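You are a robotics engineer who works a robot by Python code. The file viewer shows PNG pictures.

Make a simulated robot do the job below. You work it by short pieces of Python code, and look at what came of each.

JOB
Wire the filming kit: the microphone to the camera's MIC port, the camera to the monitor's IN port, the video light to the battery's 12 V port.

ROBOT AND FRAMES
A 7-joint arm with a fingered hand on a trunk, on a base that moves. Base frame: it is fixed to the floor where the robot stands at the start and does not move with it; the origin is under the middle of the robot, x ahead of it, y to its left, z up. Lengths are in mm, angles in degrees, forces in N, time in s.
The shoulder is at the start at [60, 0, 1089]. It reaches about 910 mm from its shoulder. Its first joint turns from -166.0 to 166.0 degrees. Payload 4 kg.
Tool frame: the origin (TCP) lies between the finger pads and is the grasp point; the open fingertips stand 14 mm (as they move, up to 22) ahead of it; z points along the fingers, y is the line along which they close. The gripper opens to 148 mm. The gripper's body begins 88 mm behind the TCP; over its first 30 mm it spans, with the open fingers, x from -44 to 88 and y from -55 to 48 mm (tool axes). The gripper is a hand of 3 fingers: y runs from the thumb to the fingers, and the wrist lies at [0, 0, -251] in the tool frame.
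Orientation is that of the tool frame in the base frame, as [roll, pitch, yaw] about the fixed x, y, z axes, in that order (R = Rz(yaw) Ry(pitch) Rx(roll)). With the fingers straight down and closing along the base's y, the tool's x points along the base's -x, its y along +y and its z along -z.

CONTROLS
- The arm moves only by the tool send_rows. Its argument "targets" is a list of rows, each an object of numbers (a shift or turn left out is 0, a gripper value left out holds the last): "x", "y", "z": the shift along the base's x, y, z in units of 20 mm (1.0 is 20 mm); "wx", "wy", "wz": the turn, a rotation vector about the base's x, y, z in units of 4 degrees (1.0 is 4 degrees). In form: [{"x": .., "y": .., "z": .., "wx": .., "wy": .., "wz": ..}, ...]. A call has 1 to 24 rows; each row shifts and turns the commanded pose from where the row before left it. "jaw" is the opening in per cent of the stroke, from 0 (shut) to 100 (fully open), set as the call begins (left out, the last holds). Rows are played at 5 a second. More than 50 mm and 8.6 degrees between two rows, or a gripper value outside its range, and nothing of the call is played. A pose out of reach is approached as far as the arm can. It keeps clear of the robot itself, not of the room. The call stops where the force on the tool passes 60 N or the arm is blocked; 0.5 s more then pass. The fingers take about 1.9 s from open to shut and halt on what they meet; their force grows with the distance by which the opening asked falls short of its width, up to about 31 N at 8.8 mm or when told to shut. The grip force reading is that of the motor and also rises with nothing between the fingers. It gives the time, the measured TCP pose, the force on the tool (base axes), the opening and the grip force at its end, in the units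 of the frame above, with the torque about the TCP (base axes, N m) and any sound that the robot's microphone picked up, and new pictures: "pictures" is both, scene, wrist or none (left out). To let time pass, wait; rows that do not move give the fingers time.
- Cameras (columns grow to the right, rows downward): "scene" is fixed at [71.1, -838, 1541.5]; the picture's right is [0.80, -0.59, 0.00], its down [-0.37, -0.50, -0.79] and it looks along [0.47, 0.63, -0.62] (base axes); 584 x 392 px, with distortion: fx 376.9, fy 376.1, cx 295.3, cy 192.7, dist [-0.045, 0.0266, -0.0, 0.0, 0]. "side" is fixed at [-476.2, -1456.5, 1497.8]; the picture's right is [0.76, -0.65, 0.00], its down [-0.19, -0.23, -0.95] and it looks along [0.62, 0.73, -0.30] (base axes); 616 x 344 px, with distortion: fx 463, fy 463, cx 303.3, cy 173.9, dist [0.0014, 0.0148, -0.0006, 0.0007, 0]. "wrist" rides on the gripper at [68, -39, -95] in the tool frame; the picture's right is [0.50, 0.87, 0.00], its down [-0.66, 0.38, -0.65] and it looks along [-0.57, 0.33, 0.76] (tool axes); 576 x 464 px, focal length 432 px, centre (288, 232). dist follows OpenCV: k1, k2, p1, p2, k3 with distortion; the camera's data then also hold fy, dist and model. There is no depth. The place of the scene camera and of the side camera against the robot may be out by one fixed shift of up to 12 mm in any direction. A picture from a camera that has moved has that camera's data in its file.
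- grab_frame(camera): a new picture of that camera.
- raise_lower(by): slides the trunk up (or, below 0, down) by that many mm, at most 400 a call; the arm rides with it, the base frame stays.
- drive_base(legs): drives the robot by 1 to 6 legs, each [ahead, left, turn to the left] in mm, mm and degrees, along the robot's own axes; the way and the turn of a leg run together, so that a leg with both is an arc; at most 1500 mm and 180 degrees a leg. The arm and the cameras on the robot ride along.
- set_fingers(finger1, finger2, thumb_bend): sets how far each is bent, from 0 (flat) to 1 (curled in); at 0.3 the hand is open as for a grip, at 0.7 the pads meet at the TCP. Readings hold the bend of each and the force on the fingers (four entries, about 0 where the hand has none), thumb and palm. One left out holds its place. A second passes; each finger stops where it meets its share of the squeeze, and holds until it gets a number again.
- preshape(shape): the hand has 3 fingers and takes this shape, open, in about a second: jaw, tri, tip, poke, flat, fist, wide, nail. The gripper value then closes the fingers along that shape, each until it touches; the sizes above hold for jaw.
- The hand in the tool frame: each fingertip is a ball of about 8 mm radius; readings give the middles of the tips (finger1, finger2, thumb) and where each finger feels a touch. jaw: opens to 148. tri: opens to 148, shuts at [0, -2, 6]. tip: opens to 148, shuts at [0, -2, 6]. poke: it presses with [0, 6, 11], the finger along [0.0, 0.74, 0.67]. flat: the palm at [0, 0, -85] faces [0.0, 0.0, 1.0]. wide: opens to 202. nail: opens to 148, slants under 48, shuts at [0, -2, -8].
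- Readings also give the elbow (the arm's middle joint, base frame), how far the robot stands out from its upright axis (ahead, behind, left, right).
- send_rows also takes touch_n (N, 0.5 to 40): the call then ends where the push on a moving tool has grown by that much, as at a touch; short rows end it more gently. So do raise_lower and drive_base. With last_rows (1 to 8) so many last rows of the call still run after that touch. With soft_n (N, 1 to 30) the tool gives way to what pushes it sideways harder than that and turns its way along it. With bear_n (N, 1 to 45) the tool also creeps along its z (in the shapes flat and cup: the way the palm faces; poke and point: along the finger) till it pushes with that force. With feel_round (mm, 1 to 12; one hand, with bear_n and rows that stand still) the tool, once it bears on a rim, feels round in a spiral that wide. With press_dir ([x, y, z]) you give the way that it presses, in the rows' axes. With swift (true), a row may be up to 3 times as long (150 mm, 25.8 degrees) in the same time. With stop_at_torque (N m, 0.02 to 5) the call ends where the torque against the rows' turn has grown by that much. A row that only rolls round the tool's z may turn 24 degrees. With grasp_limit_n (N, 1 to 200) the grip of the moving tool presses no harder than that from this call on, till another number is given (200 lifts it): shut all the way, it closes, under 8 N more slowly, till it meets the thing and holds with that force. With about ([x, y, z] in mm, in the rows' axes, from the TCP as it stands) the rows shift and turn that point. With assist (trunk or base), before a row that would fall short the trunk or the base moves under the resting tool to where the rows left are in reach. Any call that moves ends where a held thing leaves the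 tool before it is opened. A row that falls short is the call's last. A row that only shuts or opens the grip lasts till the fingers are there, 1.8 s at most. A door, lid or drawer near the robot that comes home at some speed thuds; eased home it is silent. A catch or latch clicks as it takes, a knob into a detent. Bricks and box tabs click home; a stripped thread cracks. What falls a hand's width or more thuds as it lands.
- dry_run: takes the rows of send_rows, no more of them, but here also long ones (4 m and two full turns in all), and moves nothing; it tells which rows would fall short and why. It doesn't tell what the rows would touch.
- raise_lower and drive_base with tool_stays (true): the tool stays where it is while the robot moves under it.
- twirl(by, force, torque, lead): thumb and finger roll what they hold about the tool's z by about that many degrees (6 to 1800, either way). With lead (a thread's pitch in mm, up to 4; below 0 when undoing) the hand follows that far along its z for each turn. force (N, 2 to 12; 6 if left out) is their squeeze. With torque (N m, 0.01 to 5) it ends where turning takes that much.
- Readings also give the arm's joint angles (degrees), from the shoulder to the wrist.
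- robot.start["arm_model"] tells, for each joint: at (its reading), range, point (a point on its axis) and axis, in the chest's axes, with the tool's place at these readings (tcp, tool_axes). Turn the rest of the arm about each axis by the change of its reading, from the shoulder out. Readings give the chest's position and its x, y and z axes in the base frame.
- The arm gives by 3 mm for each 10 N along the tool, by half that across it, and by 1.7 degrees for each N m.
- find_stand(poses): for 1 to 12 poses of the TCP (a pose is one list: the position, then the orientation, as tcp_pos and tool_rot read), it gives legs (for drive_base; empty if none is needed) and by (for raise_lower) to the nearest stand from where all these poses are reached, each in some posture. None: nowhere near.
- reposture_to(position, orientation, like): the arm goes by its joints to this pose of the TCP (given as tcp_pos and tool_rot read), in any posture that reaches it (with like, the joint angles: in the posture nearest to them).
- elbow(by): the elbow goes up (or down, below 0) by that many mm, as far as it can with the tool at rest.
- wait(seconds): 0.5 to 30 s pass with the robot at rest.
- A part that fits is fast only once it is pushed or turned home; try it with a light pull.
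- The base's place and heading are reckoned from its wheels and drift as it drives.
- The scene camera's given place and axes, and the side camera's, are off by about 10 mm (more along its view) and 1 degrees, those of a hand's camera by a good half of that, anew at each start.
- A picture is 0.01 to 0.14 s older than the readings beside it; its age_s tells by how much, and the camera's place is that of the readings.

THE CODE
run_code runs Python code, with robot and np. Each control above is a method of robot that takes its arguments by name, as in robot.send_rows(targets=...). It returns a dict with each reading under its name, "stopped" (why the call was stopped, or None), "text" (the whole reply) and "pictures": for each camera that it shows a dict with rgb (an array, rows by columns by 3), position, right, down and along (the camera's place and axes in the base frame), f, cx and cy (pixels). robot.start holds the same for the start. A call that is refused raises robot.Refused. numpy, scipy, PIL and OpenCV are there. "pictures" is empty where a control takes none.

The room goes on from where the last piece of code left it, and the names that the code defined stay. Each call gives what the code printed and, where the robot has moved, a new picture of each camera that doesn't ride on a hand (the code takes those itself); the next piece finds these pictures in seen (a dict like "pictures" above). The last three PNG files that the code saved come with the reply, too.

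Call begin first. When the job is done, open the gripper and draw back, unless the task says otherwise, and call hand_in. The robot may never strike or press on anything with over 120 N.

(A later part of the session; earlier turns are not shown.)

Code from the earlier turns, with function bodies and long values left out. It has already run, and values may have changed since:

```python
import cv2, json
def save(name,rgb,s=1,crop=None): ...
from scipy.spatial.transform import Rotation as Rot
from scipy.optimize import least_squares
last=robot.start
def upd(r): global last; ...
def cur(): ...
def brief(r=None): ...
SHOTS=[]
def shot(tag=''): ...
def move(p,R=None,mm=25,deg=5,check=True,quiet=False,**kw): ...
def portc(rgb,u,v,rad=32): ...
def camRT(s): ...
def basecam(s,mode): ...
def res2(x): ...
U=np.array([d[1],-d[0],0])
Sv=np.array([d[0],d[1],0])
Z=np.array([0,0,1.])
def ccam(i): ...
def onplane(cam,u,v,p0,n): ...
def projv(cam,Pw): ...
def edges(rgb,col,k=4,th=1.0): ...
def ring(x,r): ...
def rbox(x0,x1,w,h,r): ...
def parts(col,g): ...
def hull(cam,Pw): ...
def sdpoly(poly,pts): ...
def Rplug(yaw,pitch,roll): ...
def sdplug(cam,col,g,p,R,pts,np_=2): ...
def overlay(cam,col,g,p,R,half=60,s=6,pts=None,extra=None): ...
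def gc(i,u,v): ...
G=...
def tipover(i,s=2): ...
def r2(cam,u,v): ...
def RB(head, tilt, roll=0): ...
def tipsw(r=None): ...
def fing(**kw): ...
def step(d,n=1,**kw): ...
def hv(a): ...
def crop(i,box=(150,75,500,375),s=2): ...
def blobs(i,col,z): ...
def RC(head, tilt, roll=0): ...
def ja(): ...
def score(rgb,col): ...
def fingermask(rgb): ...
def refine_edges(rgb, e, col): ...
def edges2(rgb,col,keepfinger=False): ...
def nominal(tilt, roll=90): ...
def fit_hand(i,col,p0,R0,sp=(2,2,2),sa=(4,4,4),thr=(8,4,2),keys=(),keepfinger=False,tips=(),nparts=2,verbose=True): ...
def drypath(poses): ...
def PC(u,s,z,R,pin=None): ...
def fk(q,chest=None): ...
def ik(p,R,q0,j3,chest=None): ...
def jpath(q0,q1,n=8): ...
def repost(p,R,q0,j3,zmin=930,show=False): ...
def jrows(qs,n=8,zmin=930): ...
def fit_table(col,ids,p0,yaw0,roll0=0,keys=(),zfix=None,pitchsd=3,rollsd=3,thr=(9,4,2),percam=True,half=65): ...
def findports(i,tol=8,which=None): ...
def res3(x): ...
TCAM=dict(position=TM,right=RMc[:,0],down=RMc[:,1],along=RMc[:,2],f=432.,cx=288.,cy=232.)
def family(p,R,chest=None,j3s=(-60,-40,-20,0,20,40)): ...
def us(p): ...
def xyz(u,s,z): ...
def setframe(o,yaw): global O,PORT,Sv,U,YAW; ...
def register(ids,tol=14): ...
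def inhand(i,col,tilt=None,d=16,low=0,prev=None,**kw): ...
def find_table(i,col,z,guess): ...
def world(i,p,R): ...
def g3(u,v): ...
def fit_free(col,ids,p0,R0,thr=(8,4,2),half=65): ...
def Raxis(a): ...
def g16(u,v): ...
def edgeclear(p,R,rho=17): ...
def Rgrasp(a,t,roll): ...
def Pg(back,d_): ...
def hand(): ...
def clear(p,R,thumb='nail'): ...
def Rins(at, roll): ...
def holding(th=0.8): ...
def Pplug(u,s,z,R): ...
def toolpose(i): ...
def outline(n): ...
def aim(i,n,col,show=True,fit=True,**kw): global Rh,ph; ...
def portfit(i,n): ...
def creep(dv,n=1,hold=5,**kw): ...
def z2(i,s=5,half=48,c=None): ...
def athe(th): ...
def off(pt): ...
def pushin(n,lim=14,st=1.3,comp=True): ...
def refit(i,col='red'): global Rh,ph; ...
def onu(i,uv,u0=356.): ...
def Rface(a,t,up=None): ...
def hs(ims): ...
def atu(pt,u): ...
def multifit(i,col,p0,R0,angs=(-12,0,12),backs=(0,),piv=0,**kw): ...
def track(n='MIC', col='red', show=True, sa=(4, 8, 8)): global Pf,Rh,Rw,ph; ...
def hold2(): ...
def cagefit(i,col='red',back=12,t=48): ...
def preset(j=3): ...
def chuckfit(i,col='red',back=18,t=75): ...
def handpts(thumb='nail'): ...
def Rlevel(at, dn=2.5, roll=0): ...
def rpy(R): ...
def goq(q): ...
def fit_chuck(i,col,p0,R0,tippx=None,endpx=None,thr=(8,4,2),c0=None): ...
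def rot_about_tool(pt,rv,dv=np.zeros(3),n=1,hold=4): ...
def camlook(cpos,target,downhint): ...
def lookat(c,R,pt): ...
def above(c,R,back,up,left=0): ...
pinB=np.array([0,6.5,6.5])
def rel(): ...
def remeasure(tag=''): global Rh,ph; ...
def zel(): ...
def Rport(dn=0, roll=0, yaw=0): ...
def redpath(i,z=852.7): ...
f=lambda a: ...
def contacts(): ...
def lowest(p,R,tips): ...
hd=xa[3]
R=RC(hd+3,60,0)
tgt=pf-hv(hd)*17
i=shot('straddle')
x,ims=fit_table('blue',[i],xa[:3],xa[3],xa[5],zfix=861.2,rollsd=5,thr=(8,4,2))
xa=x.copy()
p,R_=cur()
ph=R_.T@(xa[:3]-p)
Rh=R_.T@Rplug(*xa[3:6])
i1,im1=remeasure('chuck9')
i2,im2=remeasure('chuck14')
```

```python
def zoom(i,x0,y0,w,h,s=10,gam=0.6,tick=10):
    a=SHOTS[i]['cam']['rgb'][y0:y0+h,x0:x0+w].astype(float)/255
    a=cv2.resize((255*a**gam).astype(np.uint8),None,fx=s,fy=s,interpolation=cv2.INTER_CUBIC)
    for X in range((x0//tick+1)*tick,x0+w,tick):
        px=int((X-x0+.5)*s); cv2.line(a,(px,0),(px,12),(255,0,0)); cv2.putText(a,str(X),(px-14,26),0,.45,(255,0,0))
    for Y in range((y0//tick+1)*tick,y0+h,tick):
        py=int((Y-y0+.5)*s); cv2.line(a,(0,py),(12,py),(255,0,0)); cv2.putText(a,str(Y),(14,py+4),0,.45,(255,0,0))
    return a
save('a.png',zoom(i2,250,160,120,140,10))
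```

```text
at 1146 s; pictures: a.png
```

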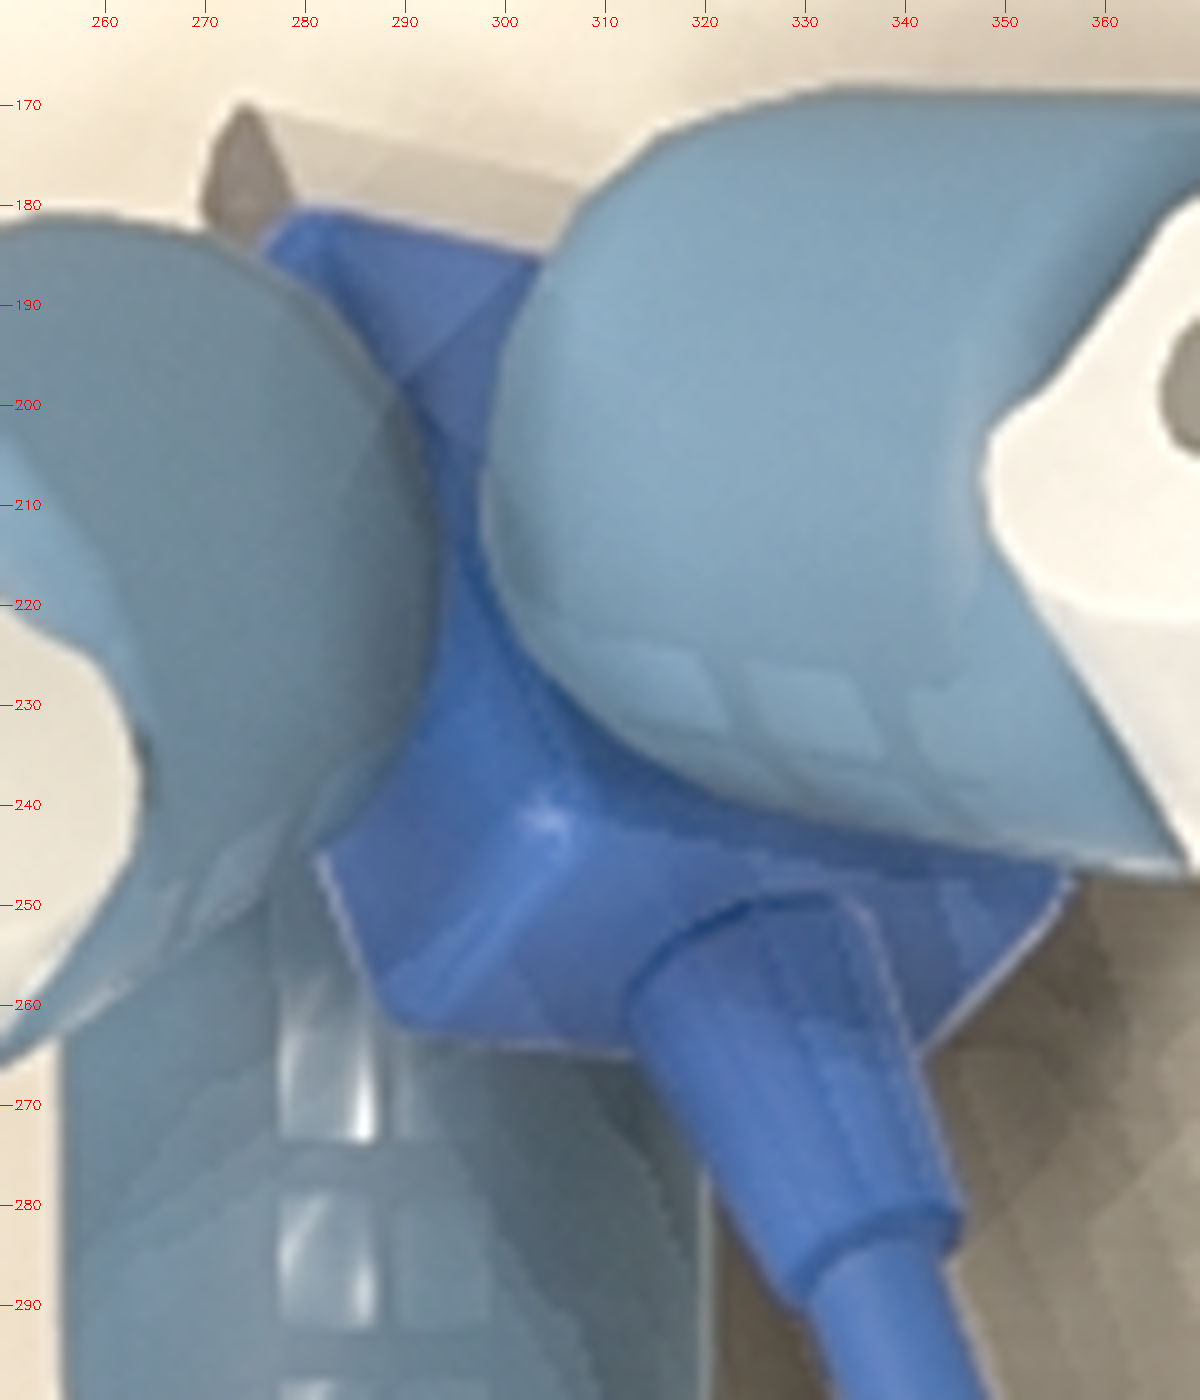

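```python
from scipy.ndimage import map_coordinates, gaussian_filter
def occl(i):
    # thumb and finger 1 as chains of balls seen by the wrist camera
    m=np.zeros((464,576),np.uint8); tp=SHOTS[i]['tips']
    for t,rad in((tp[0],np.array([.866,.5,0])),(tp[2],np.array([0,-1.,0]))):
        for a in np.linspace(0,1,12):
            q=t+a*(14*rad+[0,0,-22]); uv=projv(TCAM,q)[0]; r=432*9.3/((q-TCAM['position'])@TCAM['along'])
            cv2.circle(m,(int(round(uv[0])),int(round(uv[1]))),int(r),1,-1)
    return m
def blueness(rgb):
    a=rgb.astype(float)+3; return gaussian_filter((a[...,2]-a[...,1])/(a[...,2]+a[...,1]),0.6)
def trackb(i,p0,R0,sp=(2,2,2),sa=(6,6,6),mask=None,plane=True,ranges=(5,3,2),verbose=True):
    cam=dict(TCAM,rgb=SHOTS[i]['cam']['rgb']); g=G['blue']; Bm=blueness(cam['rgb']); M=occl(i) if mask is None else mask
    tp=SHOTS[i]['tips']; mid=(tp[0]+tp[1])/2
    x=np.zeros(6); mk=lambda x:(p0+R0@x[:3],R0@Rot.from_rotvec(x[3:6],degrees=True).as_matrix())
    for rg in ranges:
        p,R=mk(x); H=[hull(cam,q@R.T+p).reshape(-1,2).astype(float) for q in parts('blue',g)[:2]]; end=projv(cam,p+R@[-g['L']-g['bl'],0,0])[0]; pts=[]
        for k,h in enumerate(H):
            c=h.mean(0)
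            for a,b in zip(h,np.roll(h,-1,0)):
                L=np.linalg.norm(b-a)
                if L<1.5: continue
                n=np.array([b[1]-a[1],a[0]-b[0]])/L; n*=np.sign(n@(a-c))
                for s in np.arange(.5,L,1.5):
                    q=a+(b-a)*s/L
                    if sdpoly(H[1-k],q[None])[0]<2.5 or np.linalg.norm(q-end)<12: continue
                    if any(M[int(q[1]+n[1]*e),int(q[0]+n[0]*e)] for e in(-2,0,2)): continue
                    ts=np.arange(-rg-2,rg+2.01,.25); P=q+ts[:,None]*n
                    v=map_coordinates(Bm,[P[:,1],P[:,0]],order=1); hi=v[:6].mean(); lo=v[-6:].mean()
                    if hi<.22 or hi-lo<.1: continue
                    Y=map_coordinates(cam['rgb'].astype(float).mean(2),[P[:,1],P[:,0]],order=1)
                    # area-true edge on the unnormalised chroma
                    w=map_coordinates(cam['rgb'][...,2].astype(float)-cam['rgb'][...,1],[P[:,1],P[:,0]],order=1); h2=w[:6].mean(); l2=w[-6:].mean()
                    if h2-l2<12: continue
                    j=np.nonzero((w[:-1]>(h2+l2)/2)&(w[1:]<=(h2+l2)/2))[0]
                    if len(j)==0: continue
                    j=j[np.argmin(np.abs(ts[j]))]; t=ts[j]+.25*(w[j]-(h2+l2)/2)/(w[j]-w[j+1]); pts.append(q+t*n)
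        pts=np.array(pts)
        def f(x):
            p,R=mk(x); r=sdplug(cam,'blue',g,p,R,pts); r=np.sign(r)*np.sqrt(2*(np.sqrt(1+(r/.4)**2)-1))*.4
            return np.r_[r/.9,x[:3]/sp,x[3:]/sa,((mid-p)@R[:,2]/.4 if plane else 0)]
        so=least_squares(f,x); x=so.x
    p,R=mk(x); C=np.linalg.inv(so.jac.T@so.jac)
    if verbose: print('d',x.round(1),'sd',np.sqrt(np.diag(C)).round(1),'n',len(pts),'med',np.median(np.abs(sdplug(cam,'blue',g,p,R,pts))).round(2))
    return p,R,overlay(cam,'blue',g,p,R,half=85,s=5,pts=pts)
def remeasure(tag='',i=None,**kw):
    global ph,Rh
    i=shot(tag) if i is None else i
    ph,Rh,im=trackb(i,ph,Rh,**kw); rel(); return i,im
for k in range(2): _,im=remeasure(i=i2)
contacts(); print(zel(), 'thumb',Rh.T@(np.array(last['fingertips'][2])-ph))
mm_=occl(i2); a=SHOTS[i2]['cam']['rgb'].copy(); a[mm_>0]//=2
save('a.png',hs([im,cv2.resize(a[130:300,210:380],None,fx=5,fy=5)]))
```

```text
d [ 0.7 -1.5 -0.9 -0.6  2.2 -3.7] sd [0.3 0.4 0.2 1.6 0.5 0.8] n 64 med 0.14
  in hand roll 1.0 pitch(down) 9.3 yaw(left) -0.5 | table frame roll 90.9 pitch(down) 9.4 yaw(left) 2.4 front [670.33 -56.12 866.47]
d [ 0.1 -0.1 -0.  -0.3 -0.  -0.1] sd [0.3 0.4 0.2 1.5 0.5 0.8] n 63 med 0.13
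  in hand roll 0.6 pitch(down) 9.5 yaw(left) -0.5 | table frame roll 90.5 pitch(down) 9.6 yaw(left) 2.4 front [670.37 -56.09 866.36]
f1 tip in plug frame [-17.04   3.12  10.42] touch [-17.25   3.75   5.11]
f2 tip in plug frame [-17.54   3.4  -10.48] touch [-17.31   3.39  -5.98]
0.1824185323665266 thumb [-13.83  16.05  -0.57]
at 1146 s; pictures: a.png
```

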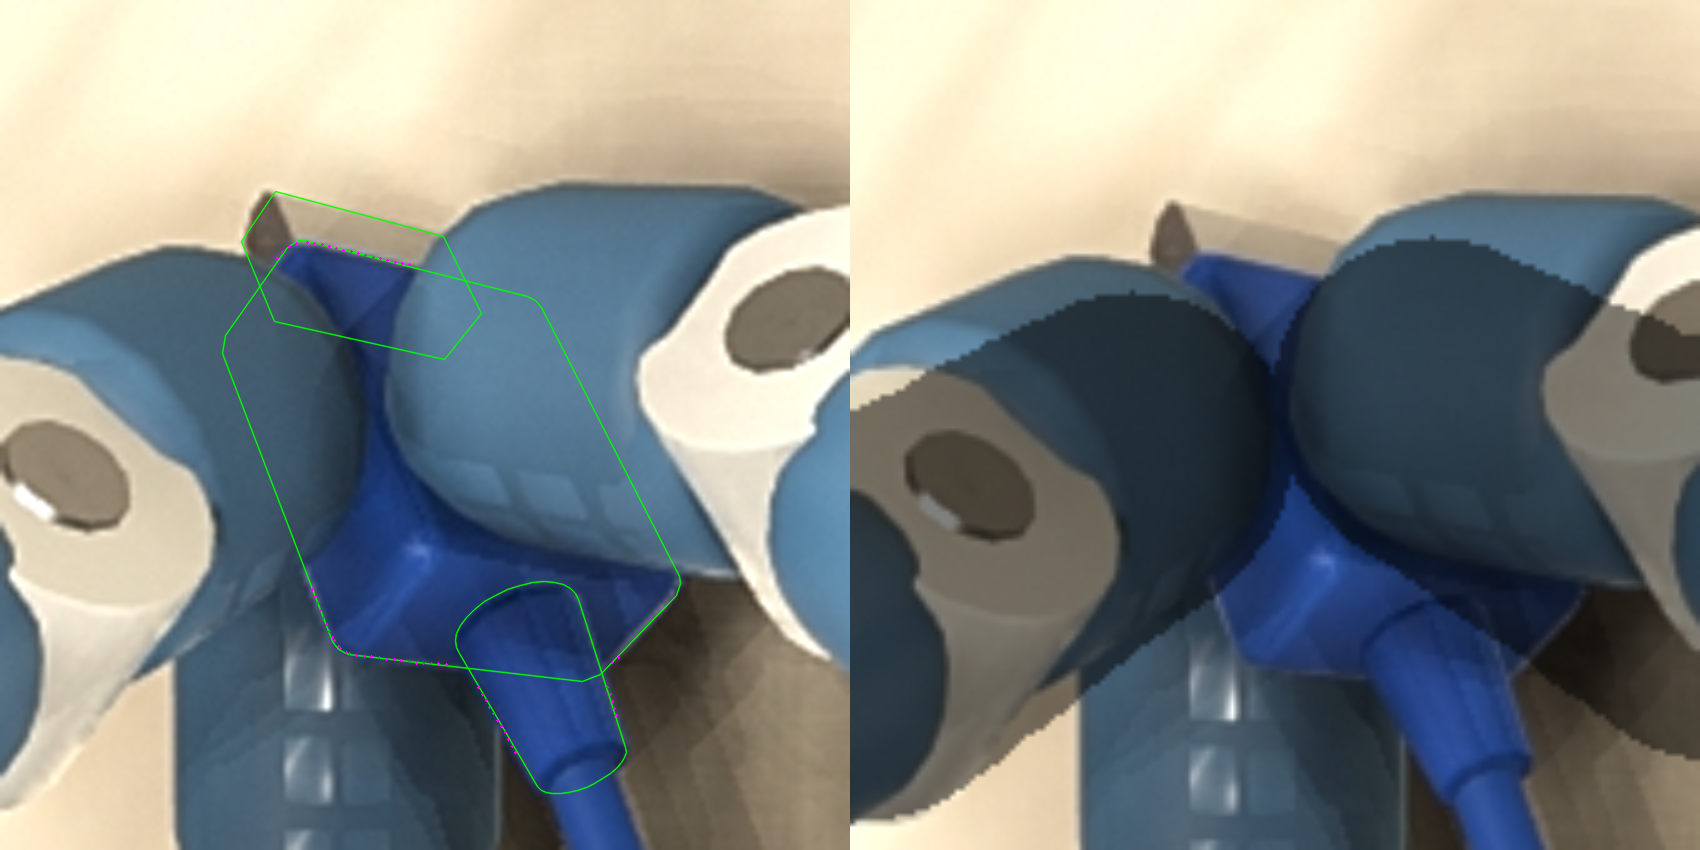

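```python
Rp=Rport(3,2.5); p=Pplug(825.4,45.5,900.1,Rp)
print(clear(p,Rp,'jaw'),[(n,round(us(p+Rp@q)[2]-r-851,1)) for q,r,n in handpts('jaw') if n!='palm'])
p0,R0=cur(); q=np.array(last['joint angles']); legs=[]
for fr,(u,s,z),j3 in((.2,(675,-50,915),62),(.5,(700,-15,940),38),(.8,(740,25,940),10),(1,(775,45,930),-12)):
    R=Rot.from_rotvec(fr*Rot.from_matrix(Rp@R0.T).as_rotvec()).as_matrix()@R0
    q,e=ik(Pplug(u,s,z,R),R,q,j3); legs.append(q); print(q.round(0),round(e,2),us(fk(q)[2][3]).round(0))
print(ik(p,Rp,q,-12))
qs=[np.array(last['joint angles'])]+legs
for a,b in zip(qs,qs[1:]):
    pm,Rm,_=fk((a+b)/2); print('mid',us(pm+Rm@ph).round(0),clear(pm,Rm,'jaw'))
```

```text
face 5 th tip, table 3 f1 kn, wall 266 wrist [('f0 tip', np.float64(51.5)), ('f0 dj', np.float64(61.1)), ('f0 kn', np.float64(77.3)), ('f0 base', np.float64(75.4)), ('f1 tip', np.float64(30.7)), ('f1 dj', np.float64(19.6)), ('f1 kn', np.float64(2.9)), ('f1 base', np.float64(9.7)), ('th tip', np.float64(41.0)), ('th dj', np.float64(40.3)), ('th kn', np.float64(40.3)), ('cam', np.float64(107.0)), ('wrist', np.float64(16.9))]
[  71.   59.   62.  126. -167.   41.  -82.] 0.0 [ 223. -172. 1245.]
[  40.   43.   38.  126. -164.   56.  -79.] 0.0 [ 303.  -46. 1312.]
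[   5.   46.   10.  118. -155.   66.  -87.] 0.0 [ 364.   79. 1292.]
[ -16.   56.  -12.  108. -149.   67.  -90.] 0.0 [ 386.  174. 1243.]
(array([ -14.76,   64.32,  -12.  ,   93.86, -147.08,   61.59,  -92.16]), np.float64(3.619801639248189e-13))
mid [670. -52. 881.] face 157 th tip, table 26 f1 tip, wall 455 wrist
mid [684. -30. 905.] face 144 th tip, table 39 f1 kn, wall 393 wrist
mid [718.   0. 925.] face 111 th tip, table 42 f1 kn, wall 325 wrist
mid [755.  29. 925.] face 74 th tip, table 31 f1 kn, wall 281 wrist
at 1146 s; pictures: none, as the robot has not moved
```

```python
step([0,0,25],2)
q=np.array(last['joint angles']); legs=[]
for fr,(u,s,z),j3 in((.3,(680,-45,930),64),(.6,(705,-10,945),38),(.85,(740,25,940),10),(1,(775,45,930),-12)):
    R=Rot.from_rotvec(fr*Rot.from_matrix(Rp@R0.T).as_rotvec()).as_matrix()@R0
    q,e=ik(Pplug(u,s,z,R),R,q,j3); legs.append(q); print(q.round(0),round(e,2))
assert all(abs(q[4])<163 for q in legs)
for q in legs:
    goq(q); hand()
    if not holding(3): break
upd(robot.wait(seconds=0.5))
i1,im1=remeasure('preVID'); print(findports(i1,10)); contacts()
save('a.png',hs([SHOTS[i1]['cam']['rgb'],im1]),1.3)
```

```text
t 1146.5 p [598.8, -260.8, 905.7] rot [-120.1, -0.1, -105.6] F [-0.5, 1.4, -0.7] T [-0.02, 0.02, 0.0] w 5.2 g 14.1 stop None
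[  69.   59.   64.  127. -163.   47.  -92.] 0.0
[  37.   45.   38.  126. -162.   62.  -88.] 0.0
[   5.   48.   10.  118. -156.   70.  -91.] 0.0
[ -16.   56.  -12.  108. -149.   67.  -90.] 0.0
Traceback (most recent call last):
  File "code213", line 6, in <module>
    assert all(abs(q[4])<163 for q in legs)
           ~~~^^^^^^^^^^^^^^^^^^^^^^^^^^^^^
AssertionError
at 1146 s; pictures: scene, side
```

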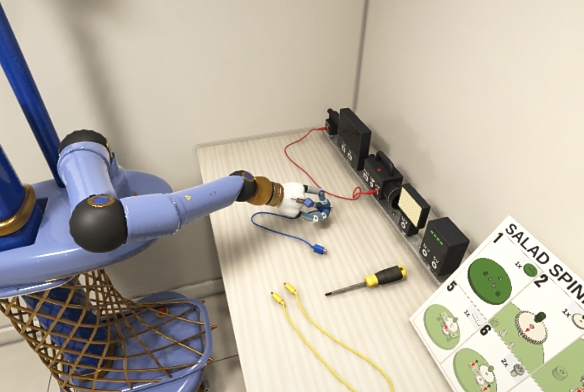

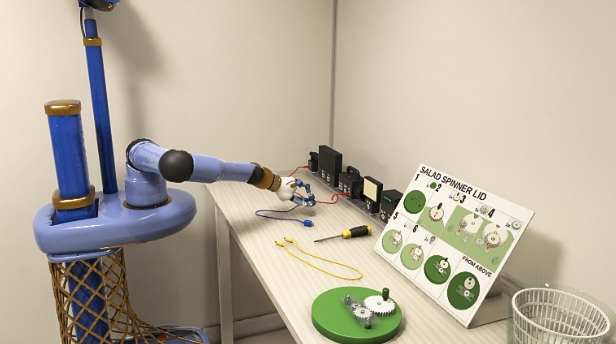

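```python
for q in legs: q[4]=max(q[4],-155)
for q in legs: pm,Rm,_=fk(q); print(us(pm+Rm@ph).round(0),clear(pm,Rm,'jaw'))
for q in legs:
    goq(q); hand()
    if not holding(3): break
upd(robot.wait(seconds=0.5))
i1,im1=remeasure('preVID'); print(findports(i1,10)); contacts()
save('a.png',hs([SHOTS[i1]['cam']['rgb'],im1]),1.3)
```

```text
[665. -55. 907.] face 162 th tip, table 49 f1 kn, wall 415 wrist
[690. -33. 930.] face 137 th tip, table 51 f1 kn, wall 341 wrist
[739.  23. 939.] face 91 th tip, table 46 f1 kn, wall 289 wrist
[775.  45. 930.] face 55 th tip, table 33 f1 kn, wall 267 wrist
t 1147.8 p [595.7, -254.4, 921.6] rot [-124.5, -21.8, -106.4] F [0.2, 0.1, -0.1] T [-0.01, -0.02, 0.0] w 6.0 g 13.4 stop None
J [67.9, 56.9, 61.8, 127.6, -156.8, 46.8, -88.4] elbow [ 237.34 -161.88 1254.55]
tips [[11.1, 6.4, 6.5], [-9.8, 6.0, 6.0], [0.0, -6.5, 3.9]] ff [15.0, 15.1, 0.0, 0.0, 6.7, 0.0] touch [[6.6, 6.1, 6.2], [-4.8, 6.2, 5.7], [-0.1, -2.3, 5.3]]
t 1149.3 p [628.0, -235.0, 942.1] rot [-125.0, -50.0, -103.3] F [0.3, 0.4, -0.3] T [-0.01, 0.0, 0.0] w 5.3 g 13.9 stop None
J [35.4, 43.4, 35.7, 126.0, -154.9, 61.0, -86.1] elbow [ 314.28  -29.88 1309.45]
tips [[11.1, 6.4, 6.5], [-9.8, 6.0, 6.0], [0.0, -6.4, 5.4]] ff [15.0, 15.5, 0.0, 0.0, 6.1, 0.0] touch [[6.3, 6.1, 6.6], [-5.1, 6.1, 6.2], [0.0, -2.4, 7.1]]
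t 1150.6 p [690.5, -198.0, 944.0] rot [-128.4, -74.1, -92.2] F [-0.3, -0.1, -0.2] T [0.01, 0.0, 0.0] w 5.8 g 14.7 stop None
J [4.0, 47.4, 8.8, 118.0, -154.8, 69.2, -89.9] elbow [ 369.52   83.45 1283.95]
tips [[11.1, 6.4, 6.5], [-9.8, 6.0, 6.0], [0.0, -6.4, 5.4]] ff [15.4, 15.9, 0.0, 0.0, 4.5, 0.0] touch [[6.1, 6.1, 6.1], [-5.1, 6.0, 5.6], [-0.4, -0.8, 7.3]]
t 1151.8 p [731.1, -187.2, 931.5] rot [-170.2, -86.1, -48.7] F [-0.1, 0.1, -0.2] T [0.01, -0.04, 0.0] w 5.8 g 13.7 stop None
J [-17.6, 56.5, -13.6, 108.3, -148.4, 66.7, -87.9] elbow [ 384.44  181.79 1240.75]
tips [[11.1, 5.9, 4.4], [-9.3, 4.6, 5.9], [0.0, -6.4, 5.4]] ff [15.8, 16.3, 0.1, 0.0, 4.2, 0.0] touch [[5.5, 6.0, 6.5], [-4.6, 5.0, 6.3], [-0.1, -1.4, 7.3]]
d [-0.7 -1.7  0.2 -2.5 -0.1 -2.3] sd [0.4 0.4 0.3 2.3 0.6 1.2] n 50 med 0.24
  in hand roll -1.9 pitch(down) 11.8 yaw(left) -0.6 | table frame roll 0.1 pitch(down) 2.8 yaw(left) -2.2 front [773.47  45.18 930.4 ]
[('L', array([508.91, 218.89]), 0.9744483848016892, array([-0.38, -0.87])), ('VID', array([229.66, 156.76]), 0.9845808213281428, array([-2.12, -1.34]))]
f1 tip in plug frame [-18.33   4.78  10.46] touch [-17.09   4.72   5.55]
f2 tip in plug frame [-16.72   6.18  -9.92] touch [-16.46   5.46  -6.14]
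at 1152 s; pictures: scene, side, a.png
```

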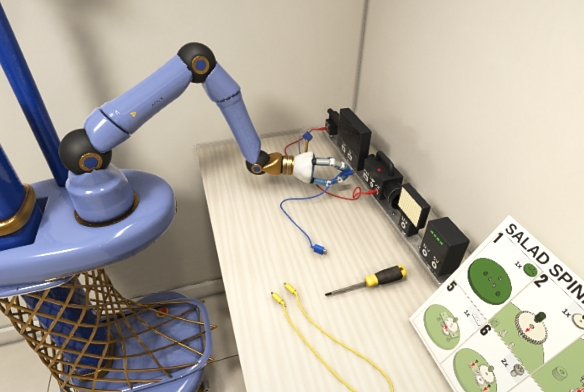

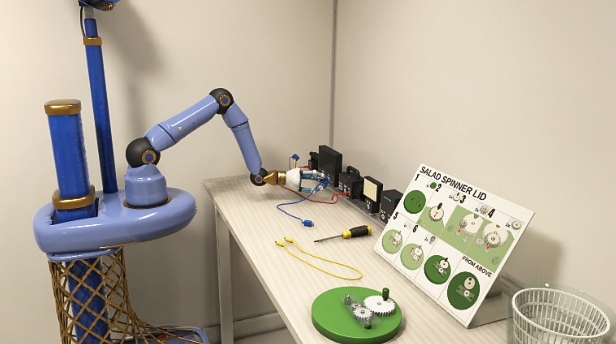

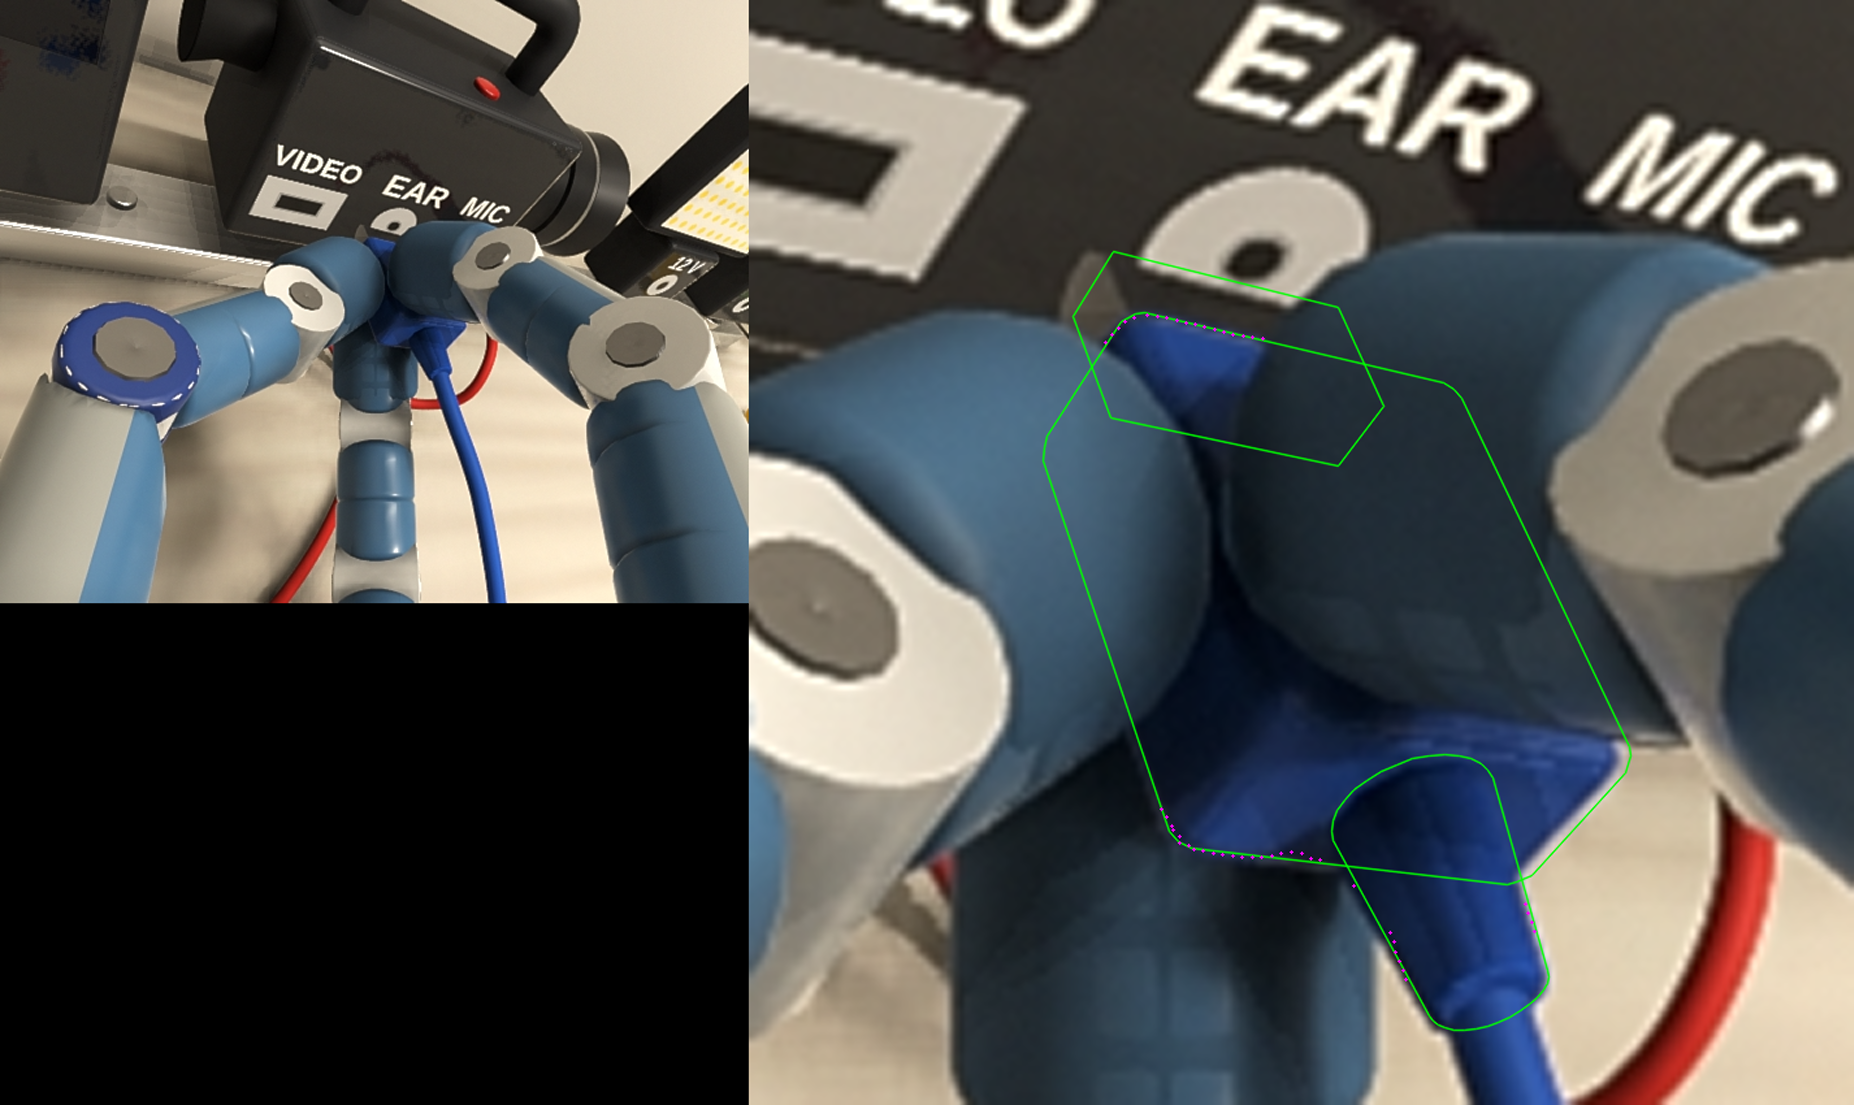

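```python
def occl(i):
    m=np.zeros((464,576),np.uint8); tp=SHOTS[i]['tips']
    for t,rad in((tp[0],np.array([.866,.5,0])),(tp[2],np.array([0,-1.,0]))):
        for a in np.linspace(0,1,12):
            q=t+[0,0,2]+a*(17*rad+[0,0,-20]); uv=projv(TCAM,q)[0]; r=432*8.6/((q-TCAM['position'])@TCAM['along'])
            cv2.circle(m,(int(round(uv[0])),int(round(uv[1]))),int(r),1,-1)
    return m
for k in range(3): _,im=remeasure(i=i1)
contacts(); print(zel(), 'thumb',Rh.T@(np.array(last['fingertips'][2])-ph))
mm_=occl(i1); a=SHOTS[i1]['cam']['rgb'].copy(); a[mm_>0]//=2
save('a.png',hs([im,cv2.resize(a[130:300,210:380],None,fx=5,fy=5)]))
save('b.png',zoom(i1,250,160,120,140,8,0.5))
```

```text
d [ 0.5  0.2 -0.3  1.3 -0.4  1.3] sd [0.3 0.4 0.2 1.9 0.6 0.8] n 60 med 0.21
  in hand roll -0.7 pitch(down) 10.5 yaw(left) -1.0 | table frame roll 1.4 pitch(down) 2.5 yaw(left) -0.9 front [773.93  45.34 930.03]
d [ 0.   0.  -0.   0.3 -0.   0.1] sd [0.3 0.4 0.2 1.9 0.6 0.8] n 60 med 0.22
  in hand roll -0.3 pitch(down) 10.3 yaw(left) -1.0 | table frame roll 1.7 pitch(down) 2.4 yaw(left) -0.8 front [773.93  45.37 930.01]
d [-0.   0.  -0.   0.1  0.  -0. ] sd [0.3 0.4 0.2 1.9 0.6 0.8] n 60 med 0.23
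  in hand roll -0.3 pitch(down) 10.3 yaw(left) -1.0 | table frame roll 1.8 pitch(down) 2.4 yaw(left) -0.8 front [773.92  45.38 930.  ]
f1 tip in plug frame [-18.6    5.36  10.82] touch [-17.39   5.12   5.9 ]
f2 tip in plug frame [-17.1    6.12  -9.61] touch [-16.82   5.5   -5.82]
0.9541071576712666 thumb [-13.71  16.63  -0.35]
at 1152 s; pictures: a.png, b.png
```

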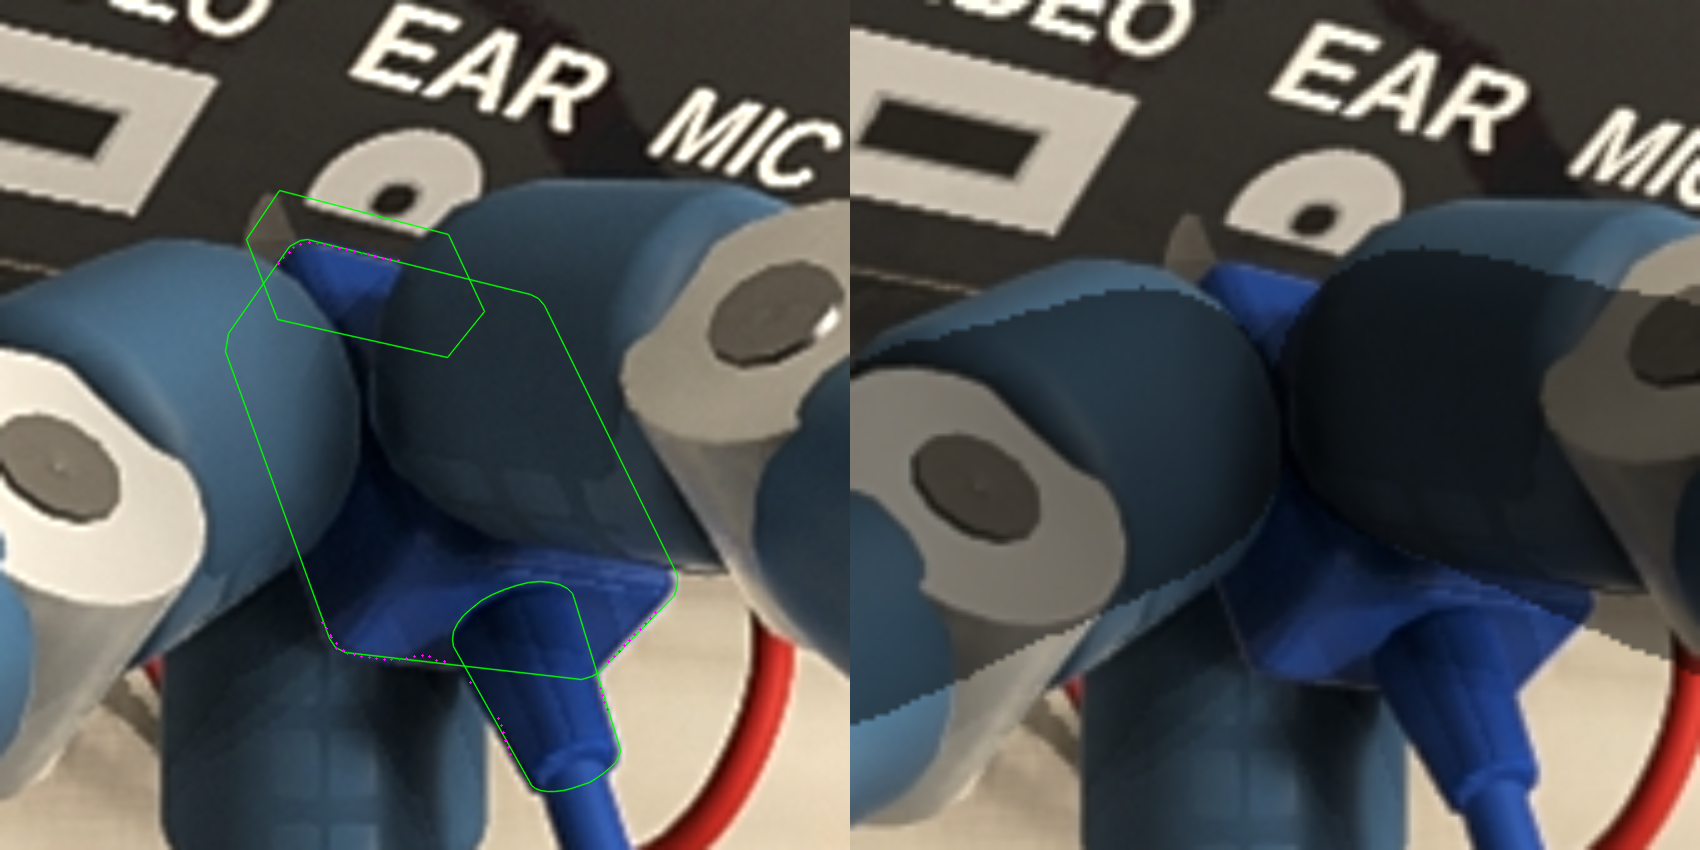

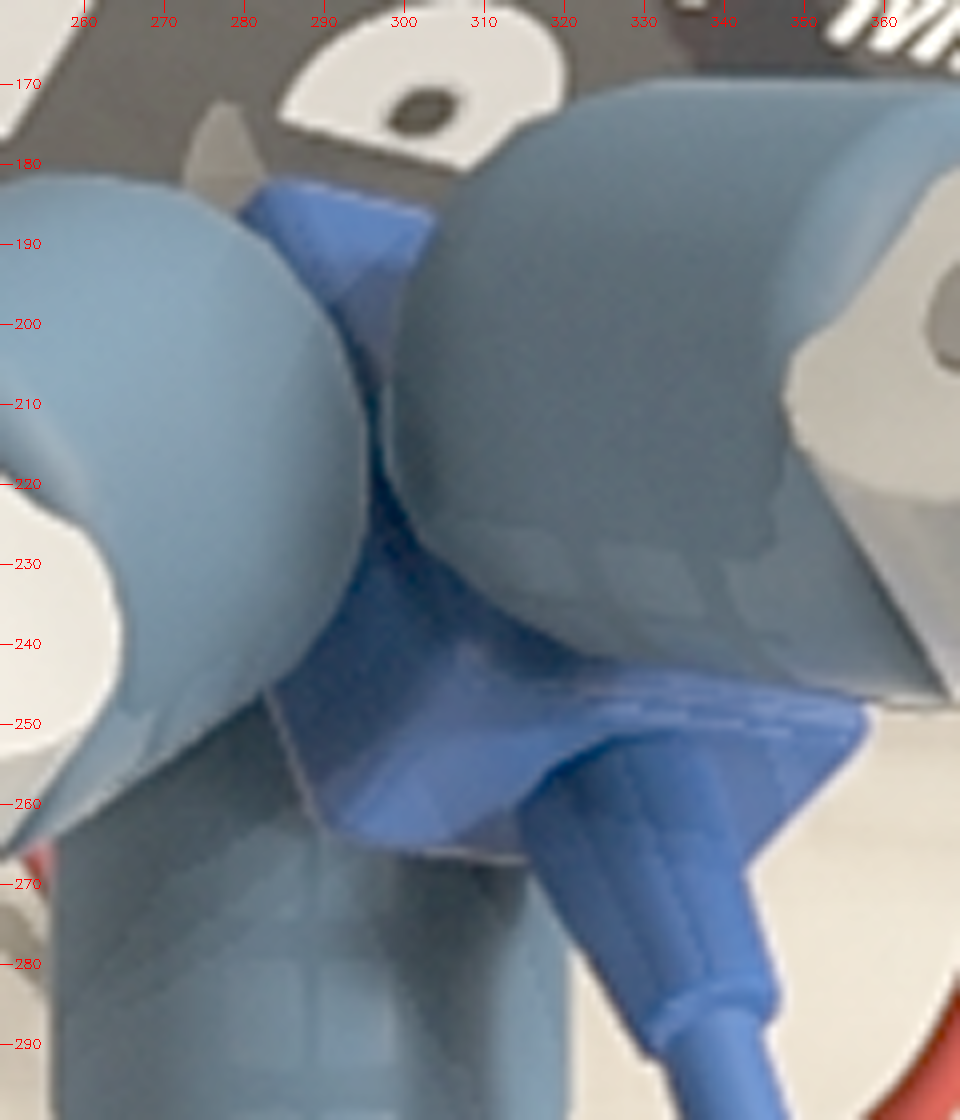

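```python
Rp=Rport(2,1.5)
move(Pplug(803,46.5,910,Rp),Rp,mm=12,deg=3,touch_n=3)
move(Pplug(806,45.5,900.6,Rp),Rp,mm=4,touch_n=2)
upd(robot.wait(seconds=0.5)); hand(); print(last['mean force']); print(clear(*cur(),'jaw'))
i,im0=remeasure('aimVID'); d,im=aim(i,'VID','blue',fit=False); ja()
save('a.png',hs([im0,im]))
```

```text
t 1154.2 p [757.7, -197.3, 911.3] rot [-177.7, -86.7, -40.8] F [0.0, 0.1, -0.3] T [-0.01, -0.01, 0.02] w 5.8 g 13.8 stop None
t 1155.3 p [761.9, -197.1, 901.1] rot [-168.7, -86.6, -49.5] F [-0.4, -1.4, 0.5] T [0.01, 0.03, -0.01] w 5.8 g 13.9 stop None
tips [[11.1, 5.9, 4.4], [-9.3, 4.6, 5.9], [0.0, -6.9, 4.5]] ff [16.2, 16.6, 0.1, 0.0, 3.2, 0.0] touch [[5.7, 5.8, 5.2], [-4.6, 5.0, 5.9], [-0.6, -2.1, 7.1]]
[-0.27, -0.31, -0.28]
face 25 th tip, table 3 f1 kn, wall 269 wrist
d [-0.2  0.4 -0.   0.1  0.5 -0.3] sd [0.3 0.4 0.2 1.8 0.6 0.7] n 67 med 0.22
  in hand roll -0.1 pitch(down) 10.6 yaw(left) -0.5 | table frame roll 1.6 pitch(down) 2.4 yaw(left) -0.1 front [806.09  46.13 900.25]
ring scale 0.991 port-tip (u,s,z) [ 9.69 -1.68 -0.29] | axis left -0.1 up -2.4 | los [ 0.67 -0.53 -0.52] | port corr [0.17 0.21 0.09] 63 | if touching: port-tip [0.   6.06 7.34]
J [-16.5, 63.6, -13.7, 98.7, -148.6, 64.8, -88.1] elbow [ 404.27  178.32 1205.85]
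at 1156 s; pictures: scene, side, a.png
```

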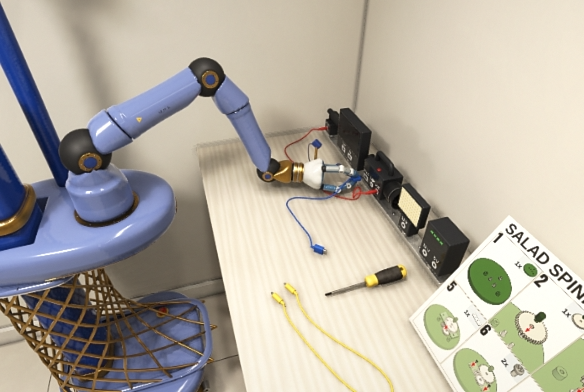

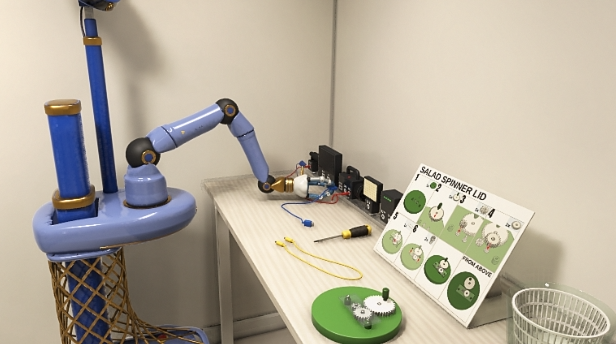

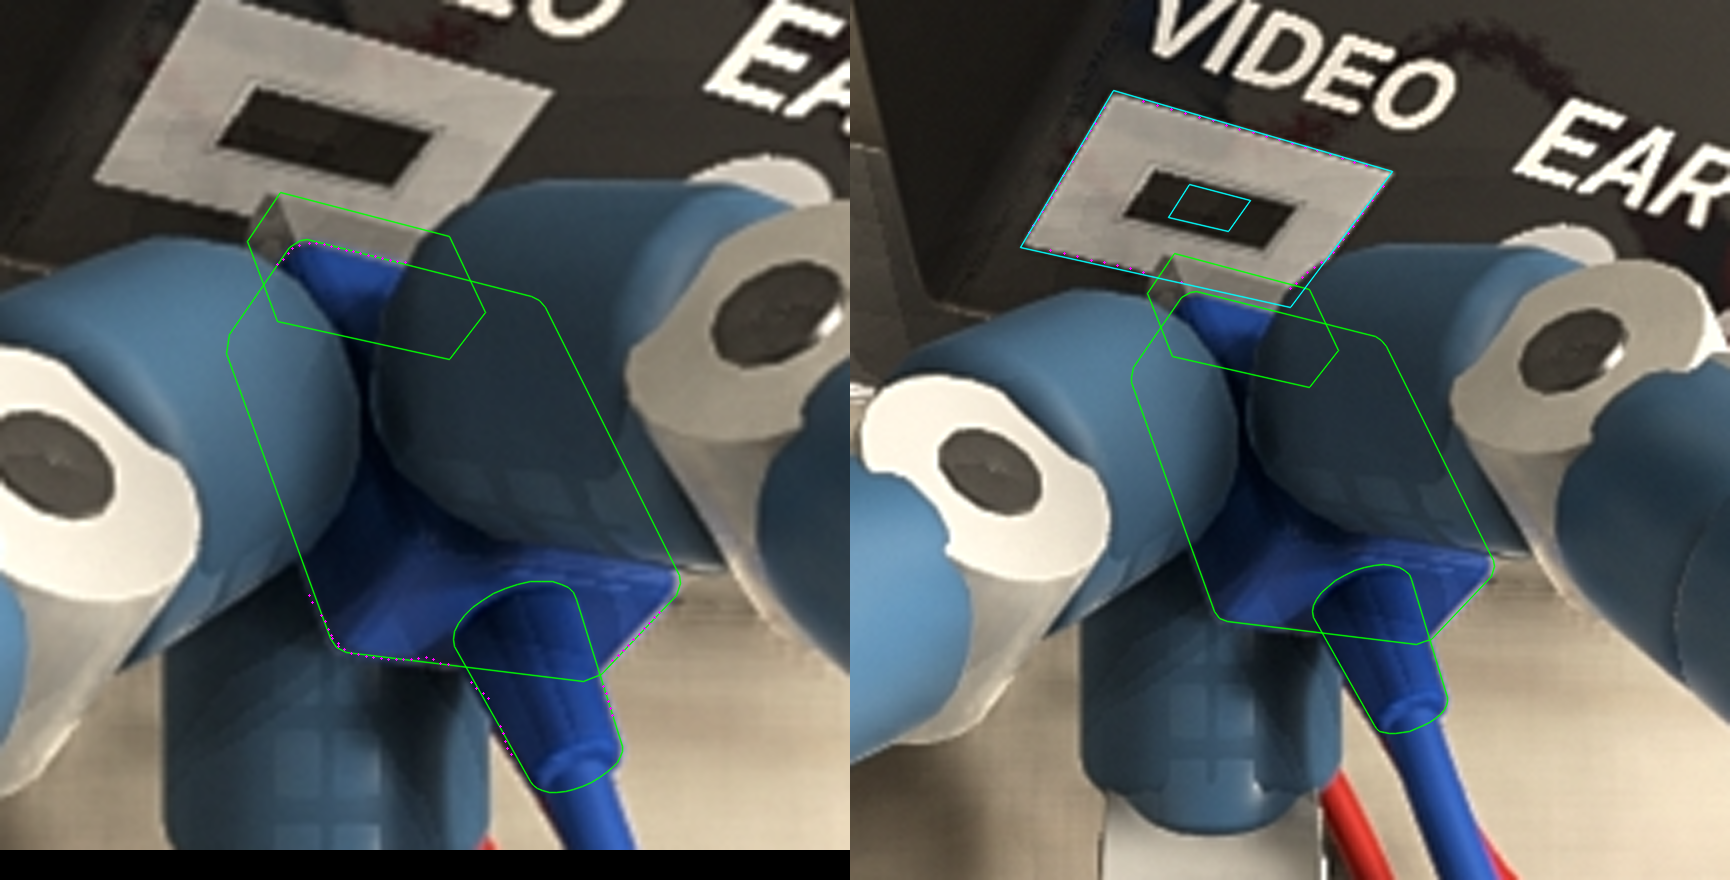

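```python
creep(7.7*U-1.0*Sv-0.1*Z,3,3)
i,im0=remeasure('aimVID'); d,im=aim(i,'VID','blue',fit=False)
save('a.png',hs([im,zoom(i,240,130,100,90,9,0.7)]))
```

```text
F(u,s,z) [ 0.14  0.08 -0.02] ff [16.3, 16.6, 0.0, 0.0, 3.2, 0.0]  
d [-0.   0.   0.1 -1.3  0.1 -0.4] sd [0.3 0.4 0.2 1.7 0.5 0.7] n 73 med 0.25
  in hand roll -1.4 pitch(down) 11.0 yaw(left) -0.4 | table frame roll 0.3 pitch(down) 2.5 yaw(left) -0.3 front [813.98  46.5  899.86]
ring scale 0.976 port-tip (u,s,z) [ 1.72 -0.71 -0.18] | axis left -0.4 up -2.5 | los [ 0.67 -0.53 -0.52] | port corr [ 0.39  0.93 -0.56] 37 | if touching: port-tip [0.   0.67 1.17]
at 1157 s; pictures: scene, side, a.png
```

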